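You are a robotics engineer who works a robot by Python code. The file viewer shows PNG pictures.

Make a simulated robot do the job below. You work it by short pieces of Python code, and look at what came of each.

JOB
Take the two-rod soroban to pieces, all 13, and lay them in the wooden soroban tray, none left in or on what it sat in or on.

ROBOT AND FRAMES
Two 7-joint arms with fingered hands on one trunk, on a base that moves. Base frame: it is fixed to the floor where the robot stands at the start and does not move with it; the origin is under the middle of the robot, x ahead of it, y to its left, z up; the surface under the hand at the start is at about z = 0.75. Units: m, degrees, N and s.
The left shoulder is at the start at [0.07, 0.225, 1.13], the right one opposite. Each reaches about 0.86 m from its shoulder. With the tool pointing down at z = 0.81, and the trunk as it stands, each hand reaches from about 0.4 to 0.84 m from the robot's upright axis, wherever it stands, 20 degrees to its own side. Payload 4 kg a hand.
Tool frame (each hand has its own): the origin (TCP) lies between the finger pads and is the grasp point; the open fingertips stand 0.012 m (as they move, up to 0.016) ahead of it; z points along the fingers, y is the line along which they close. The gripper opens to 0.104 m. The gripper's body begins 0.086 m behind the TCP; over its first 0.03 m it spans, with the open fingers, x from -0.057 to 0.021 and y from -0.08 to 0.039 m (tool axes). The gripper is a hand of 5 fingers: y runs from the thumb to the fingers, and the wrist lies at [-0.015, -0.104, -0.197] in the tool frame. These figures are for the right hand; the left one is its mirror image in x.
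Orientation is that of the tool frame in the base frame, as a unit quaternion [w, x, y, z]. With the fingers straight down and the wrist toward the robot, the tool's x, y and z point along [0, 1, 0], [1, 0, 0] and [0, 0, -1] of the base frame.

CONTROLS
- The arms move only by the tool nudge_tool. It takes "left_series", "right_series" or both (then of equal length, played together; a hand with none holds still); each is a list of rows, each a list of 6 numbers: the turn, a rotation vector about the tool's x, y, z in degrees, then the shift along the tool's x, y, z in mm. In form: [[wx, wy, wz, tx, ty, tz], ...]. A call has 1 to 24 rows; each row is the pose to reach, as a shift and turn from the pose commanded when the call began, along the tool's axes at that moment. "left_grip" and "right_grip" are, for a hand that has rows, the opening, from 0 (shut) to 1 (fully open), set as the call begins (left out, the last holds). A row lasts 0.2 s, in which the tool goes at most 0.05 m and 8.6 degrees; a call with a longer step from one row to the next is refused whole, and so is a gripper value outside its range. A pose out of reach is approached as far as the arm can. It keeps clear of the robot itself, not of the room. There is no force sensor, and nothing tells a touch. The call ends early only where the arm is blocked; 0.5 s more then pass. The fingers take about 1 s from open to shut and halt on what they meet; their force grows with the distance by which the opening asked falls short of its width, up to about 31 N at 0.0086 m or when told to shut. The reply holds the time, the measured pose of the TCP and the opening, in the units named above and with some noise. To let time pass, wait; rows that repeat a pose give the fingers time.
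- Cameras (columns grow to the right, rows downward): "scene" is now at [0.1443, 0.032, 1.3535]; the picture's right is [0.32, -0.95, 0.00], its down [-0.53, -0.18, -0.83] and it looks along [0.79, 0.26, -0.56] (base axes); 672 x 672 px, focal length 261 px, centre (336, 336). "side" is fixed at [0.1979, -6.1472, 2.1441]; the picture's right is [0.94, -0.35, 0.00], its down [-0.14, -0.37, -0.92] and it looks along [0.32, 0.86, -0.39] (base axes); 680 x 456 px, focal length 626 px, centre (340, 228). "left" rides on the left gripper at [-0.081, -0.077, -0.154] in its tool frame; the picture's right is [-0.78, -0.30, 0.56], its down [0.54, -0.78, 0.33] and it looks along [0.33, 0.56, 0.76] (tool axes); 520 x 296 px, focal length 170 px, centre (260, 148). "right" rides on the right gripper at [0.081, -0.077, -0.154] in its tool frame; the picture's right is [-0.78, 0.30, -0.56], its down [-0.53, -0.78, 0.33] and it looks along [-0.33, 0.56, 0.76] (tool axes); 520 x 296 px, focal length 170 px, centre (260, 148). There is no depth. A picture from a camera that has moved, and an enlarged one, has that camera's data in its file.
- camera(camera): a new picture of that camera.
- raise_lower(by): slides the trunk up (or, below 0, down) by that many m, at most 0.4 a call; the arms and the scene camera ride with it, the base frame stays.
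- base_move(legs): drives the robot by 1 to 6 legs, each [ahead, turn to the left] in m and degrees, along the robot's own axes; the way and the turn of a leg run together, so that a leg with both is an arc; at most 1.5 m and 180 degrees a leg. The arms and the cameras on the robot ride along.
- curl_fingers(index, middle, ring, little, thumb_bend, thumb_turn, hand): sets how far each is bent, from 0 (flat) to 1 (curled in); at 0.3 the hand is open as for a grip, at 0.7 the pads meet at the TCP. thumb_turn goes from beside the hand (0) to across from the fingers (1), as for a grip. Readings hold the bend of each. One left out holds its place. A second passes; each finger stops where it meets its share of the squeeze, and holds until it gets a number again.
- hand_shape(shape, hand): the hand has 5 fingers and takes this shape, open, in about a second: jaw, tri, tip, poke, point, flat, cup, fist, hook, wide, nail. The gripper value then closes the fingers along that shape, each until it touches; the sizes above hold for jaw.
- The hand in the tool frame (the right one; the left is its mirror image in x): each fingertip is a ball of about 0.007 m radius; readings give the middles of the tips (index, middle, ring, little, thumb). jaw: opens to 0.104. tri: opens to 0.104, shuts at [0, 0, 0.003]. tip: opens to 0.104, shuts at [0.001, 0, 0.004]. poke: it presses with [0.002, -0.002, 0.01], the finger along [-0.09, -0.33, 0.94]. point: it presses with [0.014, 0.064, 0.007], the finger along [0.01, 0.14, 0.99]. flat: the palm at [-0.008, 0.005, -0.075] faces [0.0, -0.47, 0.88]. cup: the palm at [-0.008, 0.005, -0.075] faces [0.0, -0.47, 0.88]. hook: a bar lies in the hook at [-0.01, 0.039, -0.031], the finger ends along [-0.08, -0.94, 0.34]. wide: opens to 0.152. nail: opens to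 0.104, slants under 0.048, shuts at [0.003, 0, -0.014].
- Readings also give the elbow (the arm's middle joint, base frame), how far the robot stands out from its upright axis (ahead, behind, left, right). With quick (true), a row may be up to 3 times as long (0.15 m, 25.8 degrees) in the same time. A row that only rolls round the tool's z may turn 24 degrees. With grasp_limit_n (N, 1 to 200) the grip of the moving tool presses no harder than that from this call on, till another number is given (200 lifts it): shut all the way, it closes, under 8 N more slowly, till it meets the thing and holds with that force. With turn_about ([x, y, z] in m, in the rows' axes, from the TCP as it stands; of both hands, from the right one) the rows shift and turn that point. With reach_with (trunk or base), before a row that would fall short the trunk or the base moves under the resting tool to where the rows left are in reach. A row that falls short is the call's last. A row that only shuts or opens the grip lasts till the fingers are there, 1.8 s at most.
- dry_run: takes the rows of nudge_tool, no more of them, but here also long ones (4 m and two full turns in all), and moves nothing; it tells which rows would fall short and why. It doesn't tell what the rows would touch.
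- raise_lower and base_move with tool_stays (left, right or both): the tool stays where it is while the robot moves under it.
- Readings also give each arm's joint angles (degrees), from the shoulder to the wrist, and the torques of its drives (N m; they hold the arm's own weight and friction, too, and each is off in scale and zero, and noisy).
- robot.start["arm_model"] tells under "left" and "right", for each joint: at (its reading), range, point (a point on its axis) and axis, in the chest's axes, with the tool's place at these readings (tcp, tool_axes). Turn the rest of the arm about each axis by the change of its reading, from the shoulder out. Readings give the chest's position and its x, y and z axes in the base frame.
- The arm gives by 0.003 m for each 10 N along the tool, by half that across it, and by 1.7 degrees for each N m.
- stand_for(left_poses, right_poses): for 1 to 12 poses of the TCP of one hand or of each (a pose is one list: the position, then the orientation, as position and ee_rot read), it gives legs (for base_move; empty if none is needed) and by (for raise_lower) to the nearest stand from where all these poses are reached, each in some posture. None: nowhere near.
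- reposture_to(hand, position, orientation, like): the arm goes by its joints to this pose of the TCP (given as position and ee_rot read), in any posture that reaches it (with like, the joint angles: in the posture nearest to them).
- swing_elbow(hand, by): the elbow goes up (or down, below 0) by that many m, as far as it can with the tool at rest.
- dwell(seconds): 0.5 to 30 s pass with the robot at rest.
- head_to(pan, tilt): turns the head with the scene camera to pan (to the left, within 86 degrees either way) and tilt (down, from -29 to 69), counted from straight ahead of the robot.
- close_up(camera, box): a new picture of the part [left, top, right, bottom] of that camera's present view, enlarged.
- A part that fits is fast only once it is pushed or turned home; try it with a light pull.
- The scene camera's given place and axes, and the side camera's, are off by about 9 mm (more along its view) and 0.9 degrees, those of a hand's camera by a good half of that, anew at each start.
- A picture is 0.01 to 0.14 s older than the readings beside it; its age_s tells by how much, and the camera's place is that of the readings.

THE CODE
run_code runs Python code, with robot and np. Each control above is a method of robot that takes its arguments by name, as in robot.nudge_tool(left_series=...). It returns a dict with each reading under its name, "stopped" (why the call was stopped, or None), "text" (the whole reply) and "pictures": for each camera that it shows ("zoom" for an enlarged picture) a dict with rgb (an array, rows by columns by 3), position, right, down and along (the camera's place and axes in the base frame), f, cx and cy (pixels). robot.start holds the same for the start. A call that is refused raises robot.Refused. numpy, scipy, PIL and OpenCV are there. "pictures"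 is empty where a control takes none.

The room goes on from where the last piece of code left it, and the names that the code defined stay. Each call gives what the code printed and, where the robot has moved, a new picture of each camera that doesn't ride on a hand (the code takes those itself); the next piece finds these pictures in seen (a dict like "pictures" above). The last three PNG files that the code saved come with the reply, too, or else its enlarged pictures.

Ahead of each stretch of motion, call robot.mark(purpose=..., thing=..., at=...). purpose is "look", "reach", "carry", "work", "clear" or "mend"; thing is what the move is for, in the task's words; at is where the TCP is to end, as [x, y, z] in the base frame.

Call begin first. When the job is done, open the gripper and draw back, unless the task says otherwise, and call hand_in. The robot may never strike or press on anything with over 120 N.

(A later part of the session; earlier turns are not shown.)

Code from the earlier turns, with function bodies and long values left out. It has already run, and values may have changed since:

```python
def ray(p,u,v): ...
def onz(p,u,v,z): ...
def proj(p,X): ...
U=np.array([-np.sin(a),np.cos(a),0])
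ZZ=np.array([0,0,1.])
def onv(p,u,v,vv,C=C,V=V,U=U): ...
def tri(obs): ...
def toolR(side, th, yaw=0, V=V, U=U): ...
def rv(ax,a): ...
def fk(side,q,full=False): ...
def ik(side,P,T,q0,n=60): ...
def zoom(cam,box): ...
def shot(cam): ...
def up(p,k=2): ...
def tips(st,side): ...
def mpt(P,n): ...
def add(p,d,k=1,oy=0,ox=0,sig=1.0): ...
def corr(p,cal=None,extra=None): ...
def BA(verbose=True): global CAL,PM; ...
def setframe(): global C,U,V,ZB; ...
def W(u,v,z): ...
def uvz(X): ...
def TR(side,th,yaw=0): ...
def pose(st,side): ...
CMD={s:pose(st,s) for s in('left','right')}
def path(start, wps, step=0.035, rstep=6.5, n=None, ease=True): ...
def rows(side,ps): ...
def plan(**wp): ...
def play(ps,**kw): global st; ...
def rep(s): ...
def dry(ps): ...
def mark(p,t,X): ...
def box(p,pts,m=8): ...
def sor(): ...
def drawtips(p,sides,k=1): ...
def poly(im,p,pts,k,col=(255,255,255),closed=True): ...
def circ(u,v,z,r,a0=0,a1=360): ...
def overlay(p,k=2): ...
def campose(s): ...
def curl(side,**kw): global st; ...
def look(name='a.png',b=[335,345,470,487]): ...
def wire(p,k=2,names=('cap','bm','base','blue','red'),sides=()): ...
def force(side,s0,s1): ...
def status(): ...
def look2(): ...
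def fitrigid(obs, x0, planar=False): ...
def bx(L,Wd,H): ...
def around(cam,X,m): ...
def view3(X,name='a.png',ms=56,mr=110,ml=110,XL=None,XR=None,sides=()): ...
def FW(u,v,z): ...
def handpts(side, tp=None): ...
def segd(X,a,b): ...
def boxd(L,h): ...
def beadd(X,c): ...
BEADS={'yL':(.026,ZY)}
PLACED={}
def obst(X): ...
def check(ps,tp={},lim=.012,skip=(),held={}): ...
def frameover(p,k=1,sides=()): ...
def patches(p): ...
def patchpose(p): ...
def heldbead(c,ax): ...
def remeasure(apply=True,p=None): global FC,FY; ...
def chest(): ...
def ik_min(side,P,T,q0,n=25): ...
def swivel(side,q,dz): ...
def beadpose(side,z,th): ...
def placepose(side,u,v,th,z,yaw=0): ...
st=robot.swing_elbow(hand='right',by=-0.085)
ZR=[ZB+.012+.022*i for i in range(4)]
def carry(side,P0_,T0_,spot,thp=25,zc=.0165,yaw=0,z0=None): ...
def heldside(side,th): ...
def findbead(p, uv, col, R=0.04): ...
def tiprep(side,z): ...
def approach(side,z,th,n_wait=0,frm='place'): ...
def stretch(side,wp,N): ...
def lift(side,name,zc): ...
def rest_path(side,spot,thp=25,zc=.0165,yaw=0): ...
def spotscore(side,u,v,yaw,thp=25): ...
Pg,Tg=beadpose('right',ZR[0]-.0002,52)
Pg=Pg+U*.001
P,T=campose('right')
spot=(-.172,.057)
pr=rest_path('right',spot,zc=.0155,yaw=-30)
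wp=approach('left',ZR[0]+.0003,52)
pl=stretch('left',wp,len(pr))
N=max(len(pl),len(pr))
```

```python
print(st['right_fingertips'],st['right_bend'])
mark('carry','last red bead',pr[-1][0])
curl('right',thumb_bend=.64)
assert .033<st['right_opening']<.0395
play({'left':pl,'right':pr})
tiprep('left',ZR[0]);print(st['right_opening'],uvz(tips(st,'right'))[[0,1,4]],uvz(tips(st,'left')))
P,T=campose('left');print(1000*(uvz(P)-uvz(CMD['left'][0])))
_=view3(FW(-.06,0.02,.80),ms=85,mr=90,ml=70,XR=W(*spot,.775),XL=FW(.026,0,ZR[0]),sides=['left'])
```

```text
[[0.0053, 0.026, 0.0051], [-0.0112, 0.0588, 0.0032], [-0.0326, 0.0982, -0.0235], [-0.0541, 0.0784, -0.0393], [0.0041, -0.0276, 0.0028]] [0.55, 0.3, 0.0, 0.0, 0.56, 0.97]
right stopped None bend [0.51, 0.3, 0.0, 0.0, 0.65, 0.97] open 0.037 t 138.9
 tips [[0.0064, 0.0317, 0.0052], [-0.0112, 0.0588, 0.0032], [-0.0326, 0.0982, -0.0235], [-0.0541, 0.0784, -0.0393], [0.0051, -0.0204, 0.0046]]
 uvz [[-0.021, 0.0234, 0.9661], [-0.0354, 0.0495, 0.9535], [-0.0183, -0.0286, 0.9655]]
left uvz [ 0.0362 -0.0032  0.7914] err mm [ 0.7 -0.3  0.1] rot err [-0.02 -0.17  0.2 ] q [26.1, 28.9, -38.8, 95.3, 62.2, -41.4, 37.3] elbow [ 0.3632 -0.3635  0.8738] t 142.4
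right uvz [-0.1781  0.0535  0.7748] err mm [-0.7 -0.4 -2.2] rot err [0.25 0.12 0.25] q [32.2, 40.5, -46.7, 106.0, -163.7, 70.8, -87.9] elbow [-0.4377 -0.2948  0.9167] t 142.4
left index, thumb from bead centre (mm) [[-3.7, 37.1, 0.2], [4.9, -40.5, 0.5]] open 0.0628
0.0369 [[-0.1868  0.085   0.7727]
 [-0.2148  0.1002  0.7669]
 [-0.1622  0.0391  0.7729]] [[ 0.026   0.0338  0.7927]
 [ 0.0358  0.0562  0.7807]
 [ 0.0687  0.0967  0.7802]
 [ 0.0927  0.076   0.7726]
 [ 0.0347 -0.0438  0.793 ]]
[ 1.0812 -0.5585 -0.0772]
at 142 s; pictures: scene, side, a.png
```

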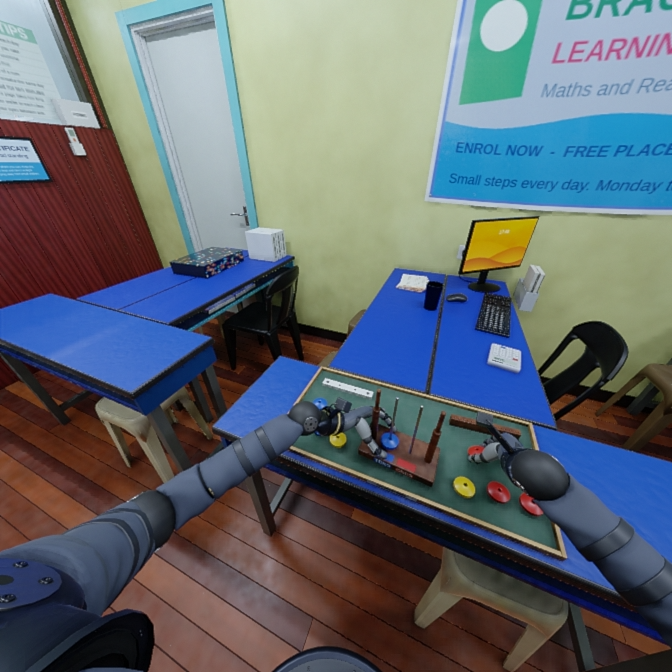

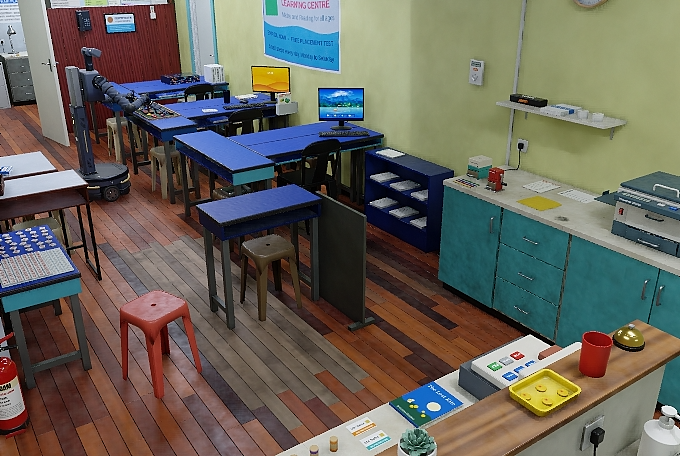

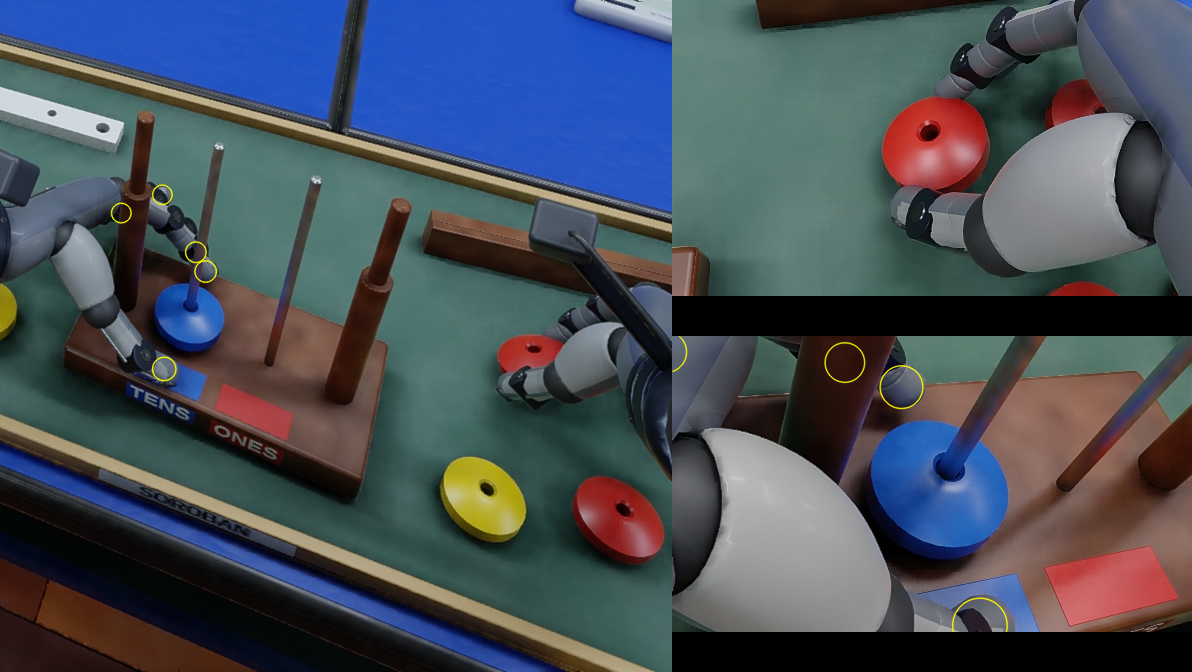

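```python
mark('clear','last red bead',CMD['right'][0])
curl('right',index=.42,thumb_bend=.48)
mark('work','last blue bead',CMD['left'][0])
curl('left',index=.585,thumb_bend=.595);tiprep('left',ZR[0]);print(st['right_fingertips'])
_=view3(FW(.026,-.005,ZR[0]),ms=35,mr=80,ml=60,XR=W(*spot,.775))
print(findbead(_[1],spot,'r'))
```

```text
right stopped None bend [0.41, 0.3, 0.0, 0.0, 0.35, 0.98] open 0.0675 t 143.6
 tips [[0.0063, 0.0439, 0.0038], [-0.0112, 0.0588, 0.0032], [-0.0326, 0.0982, -0.0235], [-0.0541, 0.0784, -0.0393], [0.0027, -0.0376, 0.0033]]
 uvz [[-0.1935, 0.0953, 0.774], [-0.2148, 0.1002, 0.767], [-0.1561, 0.0228, 0.7732]]
left stopped None bend [0.57, 0.3, 0.0, 0.0, 0.47, 0.97] open 0.0417 t 144.9
 tips [[-0.006, 0.0239, 0.0036], [0.0109, 0.0592, 0.0037], [0.0333, 0.0973, -0.024], [0.0531, 0.075, -0.0371], [-0.0039, -0.031, 0.0045]]
 uvz [[0.028, 0.0233, 0.7941], [0.036, 0.0593, 0.7809], [0.0323, -0.0314, 0.7917]]
left index, thumb from bead centre (mm) [[-1.7, 26.6, 1.6], [2.5, -28.1, -0.8]] open 0.0417
[[0.0063, 0.0439, 0.0038], [-0.0112, 0.0588, 0.0032], [-0.0326, 0.0982, -0.0235], [-0.0541, 0.0784, -0.0393], [0.0024, -0.0467, 0.0034]]
(np.float64(-0.1777), np.float64(0.0551), 1475)
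at 145 s; pictures: scene, side, a.png
```

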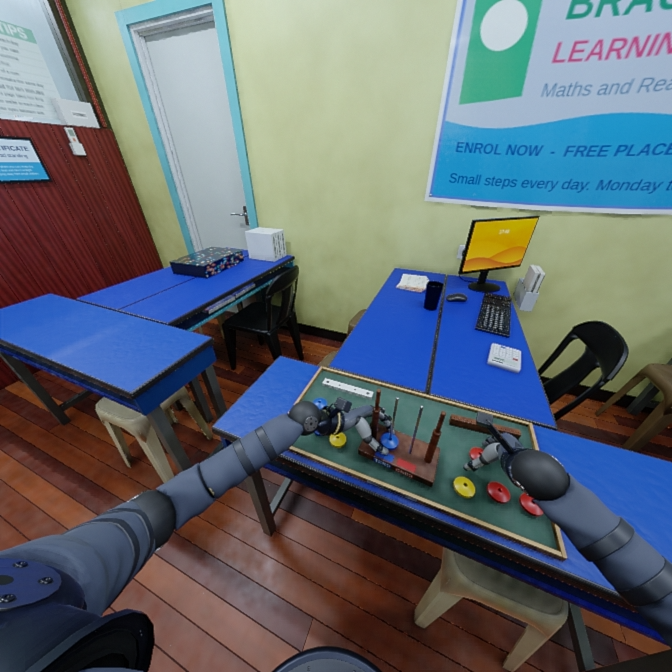

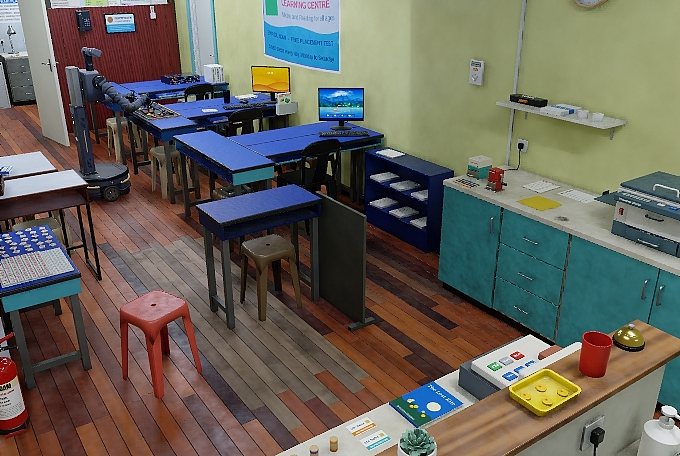

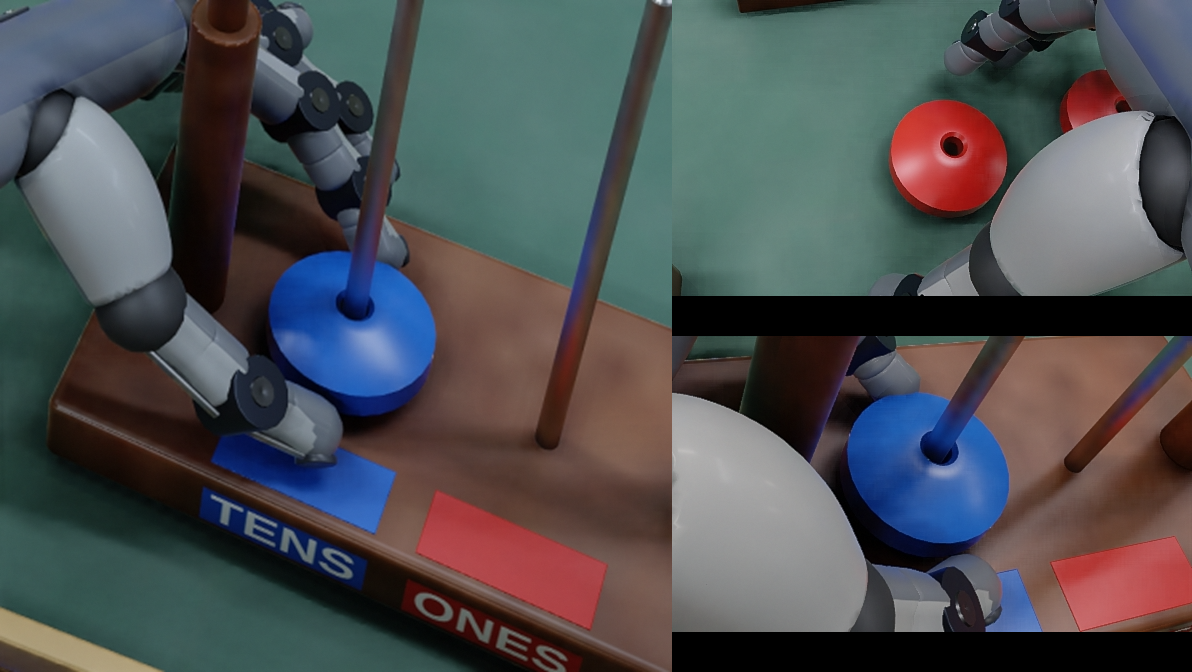

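```python
PLACED['r0']=(-.178,.055)
P,T=CMD['right'];pr=path(CMD['right'],[(P+ZZ*.04,T,.025),placepose('right',-.21,.02,32,.89,-15)]);check({'right':pr})
mark('clear','last red bead',pr[-1][0]);play({'right':pr})
tiprep('left',ZR[0]);print(st['left_fingertips'],st['left_bend'])
if st['left_opening']>.0378:
    mark('work','last blue bead',CMD['left'][0]);curl('left',thumb_bend=.625);tiprep('left',ZR[0])
_=view3(FW(.026,-.005,ZR[0]),ms=35,mr=40,ml=60)
```

```text
clearances mm: [('r', 'floor', np.float64(10.9), 'f1', 0)]
right uvz [-0.2156  0.0173  0.8899] err mm [ 0.5 -1.  -0.8] rot err [-0.15 -0.09  0.09] q [33.3, 60.1, -36.5, 118.5, -135.1, 60.3, -102.4] elbow [-0.5152 -0.3311  0.9915] t 146.8
left index, thumb from bead centre (mm) [[-1.2, 27.5, 0.6], [2.0, -23.4, 1.7]] open 0.0362
[[-0.006, 0.028, 0.005], [0.0109, 0.0592, 0.0037], [0.0333, 0.0973, -0.024], [0.0531, 0.075, -0.0371], [-0.0071, -0.023, 0.0045]] [0.53, 0.3, 0.0, 0.0, 0.61, 0.96]
at 147 s; pictures: scene, side, a.png
```

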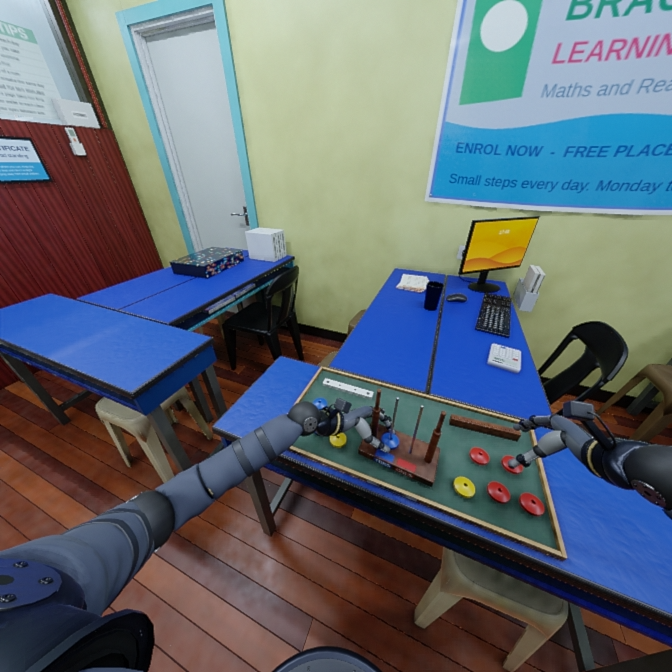

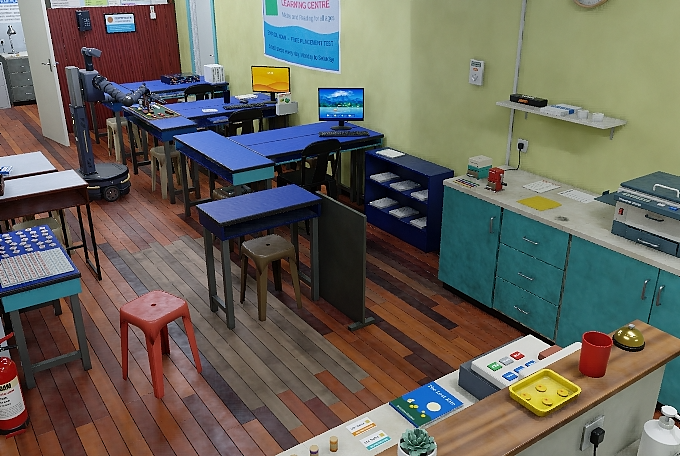

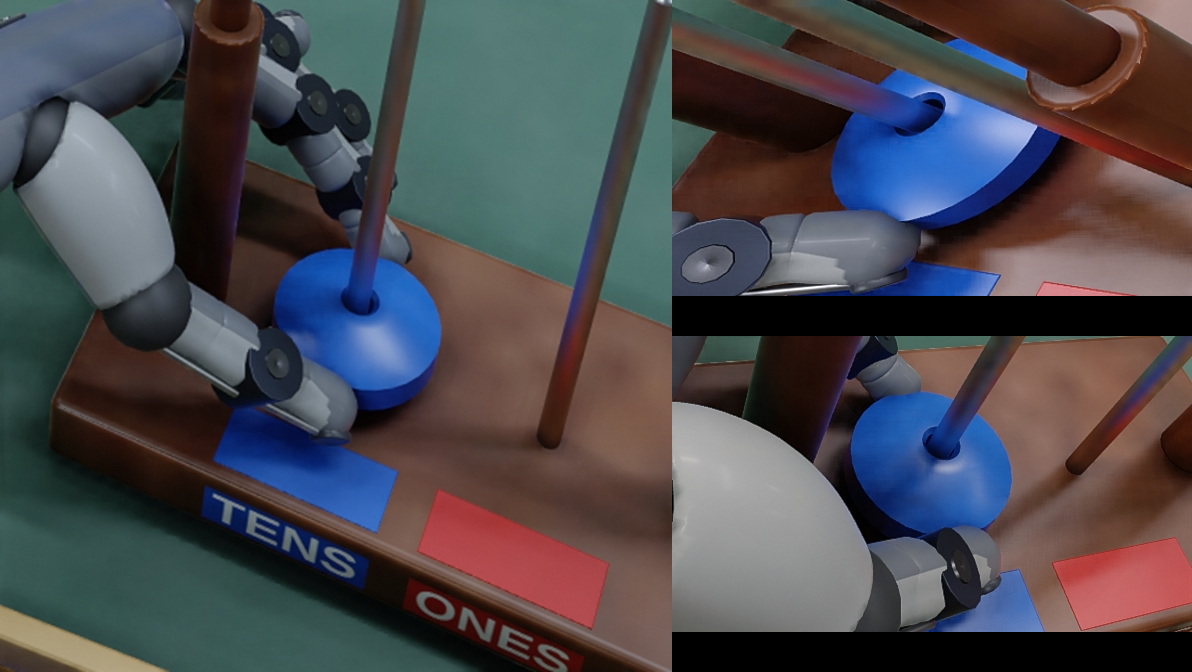

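```python
del BEADS['b0']
lift('left','last blue bead',ZR[0])
spotL=(.178,.057)
pl=rest_path('left',spotL,zc=.016,yaw=30)
pr=path(CMD['right'],[placepose('right',-.27,-.06,32,.99,-10)],n=len(pl))
check({'left':pl,'right':pr});check({'left':pl},held={'left':heldside('left',52)});dry({'left':pl,'right':pr})
mark('carry','last blue bead',pl[-1][0]);play({'left':pl,'right':pr},right_grip=1.0)
print(st['left_opening'],uvz(tips(st,'left'))[[0,1,4]])
_=view3(W(*spotL,.775),ms=50,mr=50,ml=90)
```

```text
left uvz [ 0.0393 -0.004   0.9607] err mm [ 3.8  0.  -3.8] rot err [ 0.15 -0.12  0.27] q [40.1, 30.9, -33.2, 109.4, 61.4, -61.4, 56.5] elbow [ 0.3804 -0.3117  0.9186] t 149.3
frame moved mm [-0.2  0.2] deg -0.09
left opening 0.0362
clearances mm: [('l', 'floor', np.float64(2.6), 'f1', 12)]
hand-hand min 0.241 0
clearances mm: [('l', 'floor', np.float64(2.6), 'f1', 12)]
{'left': 13, 'right': 13} every row is in reach
left fingertips at the last pose, as now bent (base frame): [[0.612, 0.57, 0.775], [0.621, 0.602, 0.769], [0.626, 0.651, 0.785], [0.595, 0.653, 0.789], [0.576, 0.534, 0.777]]
right fingertips at the last pose, as now bent (base frame): [[0.628, 0.09, 0.991], [0.644, 0.077, 0.982], [0.685, 0.046, 0.994], [0.667, 0.019, 0.996], [0.531, 0.079, 0.989]]
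left uvz [0.1843 0.055  0.7755] err mm [ 0.9  1.1 -2. ] rot err [0.06 0.01 0.03] q [32.8, 32.7, -41.6, 98.2, 18.9, -66.7, 77.1] elbow [ 0.3826 -0.343   0.8968] t 152.4
right uvz [-0.2771 -0.0626  0.9916] err mm [-0.9 -1.5  0.9] rot err [-0.21  0.07  0.11] q [29.5, 91.8, -26.0, 130.4, -105.3, 47.7, -108.1] elbow [-0.5716 -0.4221  1.1417] t 152.4
0.0361 [[0.1923 0.0847 0.7733]
 [0.2211 0.1021 0.7676]
 [0.1666 0.0414 0.7752]]
at 152 s; pictures: scene, side, a.png
```

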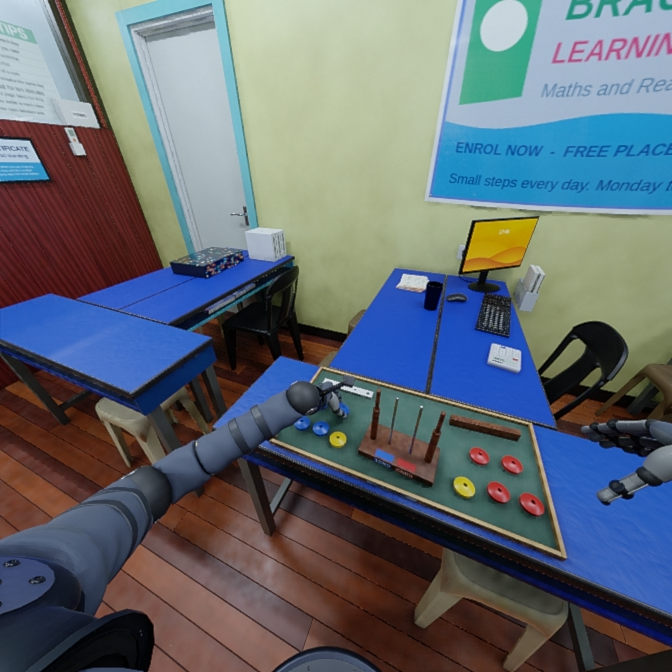

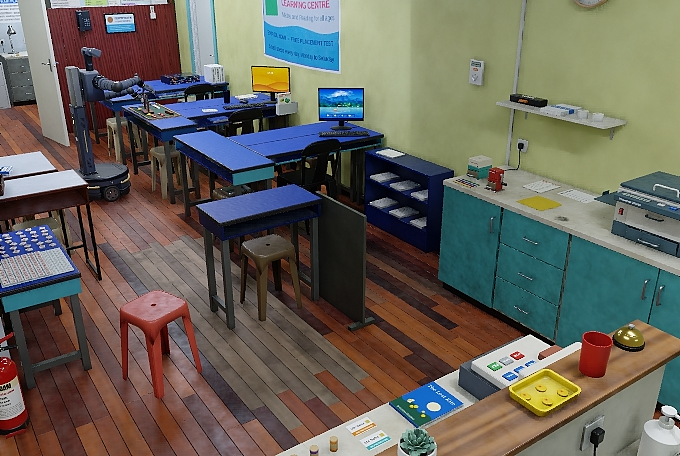

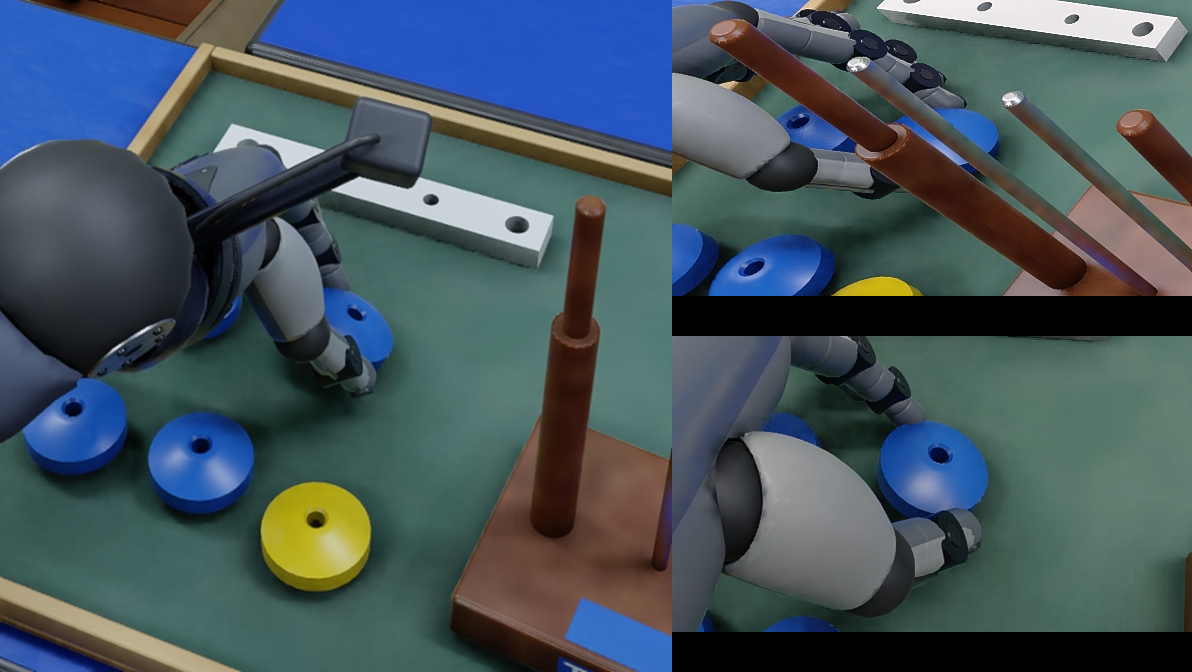

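```python
Pend,Tend=placepose('left',.29,-.06,32,.99,10)
mark('clear','last blue bead',Pend)
curl('left',index=.44,thumb_bend=.46);PLACED['b0']=(.184,.056)
P,T=CMD['left'];pl=path(CMD['left'],[(P+ZZ*.045,T,.025),(Pend,Tend)]);check({'left':pl})
play({'left':pl[:4]});play({'left':pl[4:]},left_grip=1.0)
print(st['left_opening'],st['right_opening'],st['left_shape'],st['right_shape'])
F1=zoom('scene',[260,330,580,650]);F2=zoom('scene',[275,350,405,480]);F3=zoom('scene',[425,400,575,550])
```

```text
left stopped None bend [0.44, 0.3, 0.0, 0.0, 0.35, 0.97] open 0.0682 t 153.7
 tips [[-0.0063, 0.0409, 0.0041], [0.0109, 0.0592, 0.0037], [0.0333, 0.0973, -0.024], [0.0531, 0.075, -0.0371], [-0.0053, -0.0426, 0.0026]]
 uvz [[0.1978, 0.0936, 0.7766], [0.2206, 0.1015, 0.7698], [0.1573, 0.0205, 0.7774]]
clearances mm: []
left uvz [0.1884 0.0501 0.8534] err mm [0.7 0.6 0.7] rot err [0.47 0.05 0.36] q [38.7, 35.2, -39.1, 105.5, 25.5, -76.9, 75.9] elbow [ 0.3951 -0.3259  0.9242] t 155.0
left uvz [ 0.2958 -0.06    0.9901] err mm [-0.4  1.1 -0.6] rot err [0.17 0.07 0.06] q [27.7, 67.4, -11.3, 117.7, 76.4, -67.7, 49.7] elbow [ 0.5145 -0.4423  1.0213] t 156.9
0.0969 0.1011 jaw jaw
at 159 s; pictures: scene, side, 559_zoom.png, 560_zoom.png, 561_zoom.png
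```

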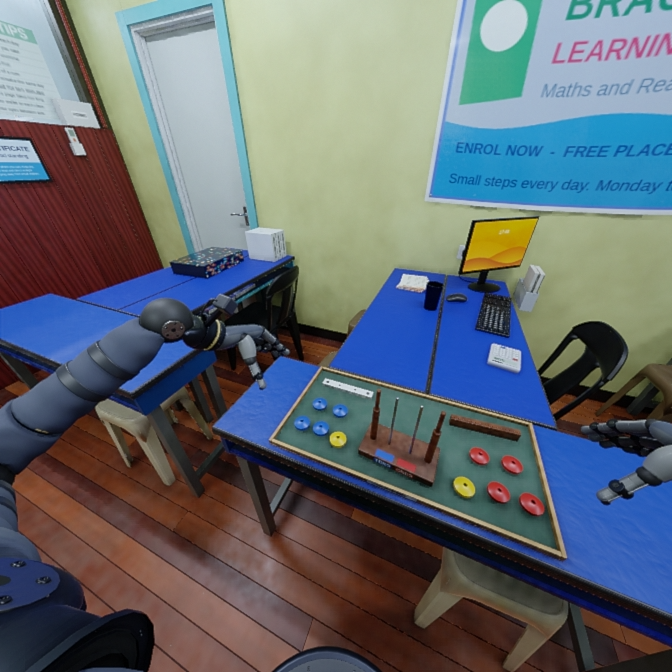

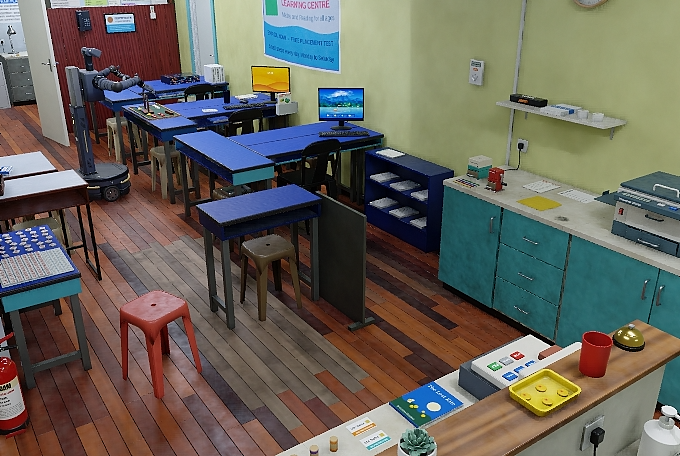

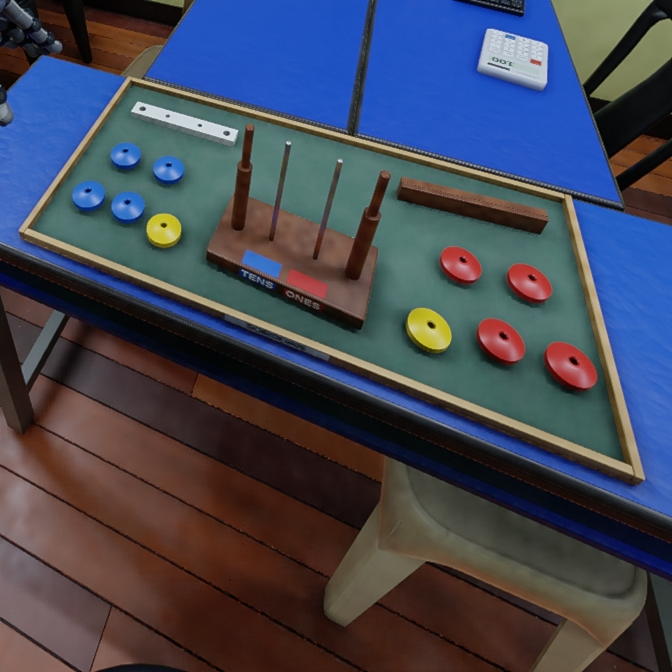

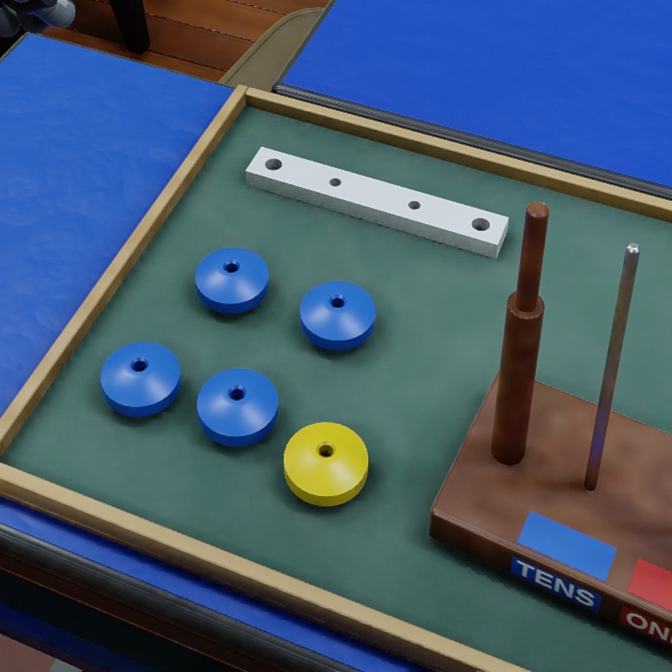

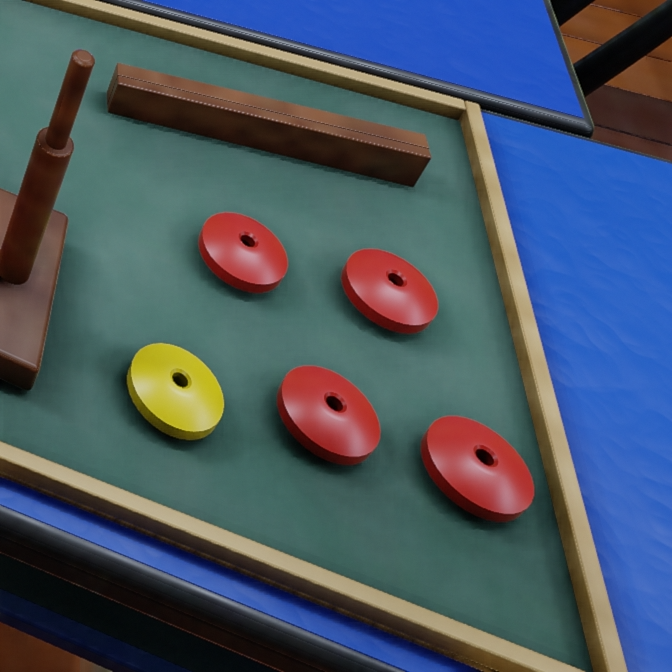

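Request:
hand_in()

```text
Handed in.
```

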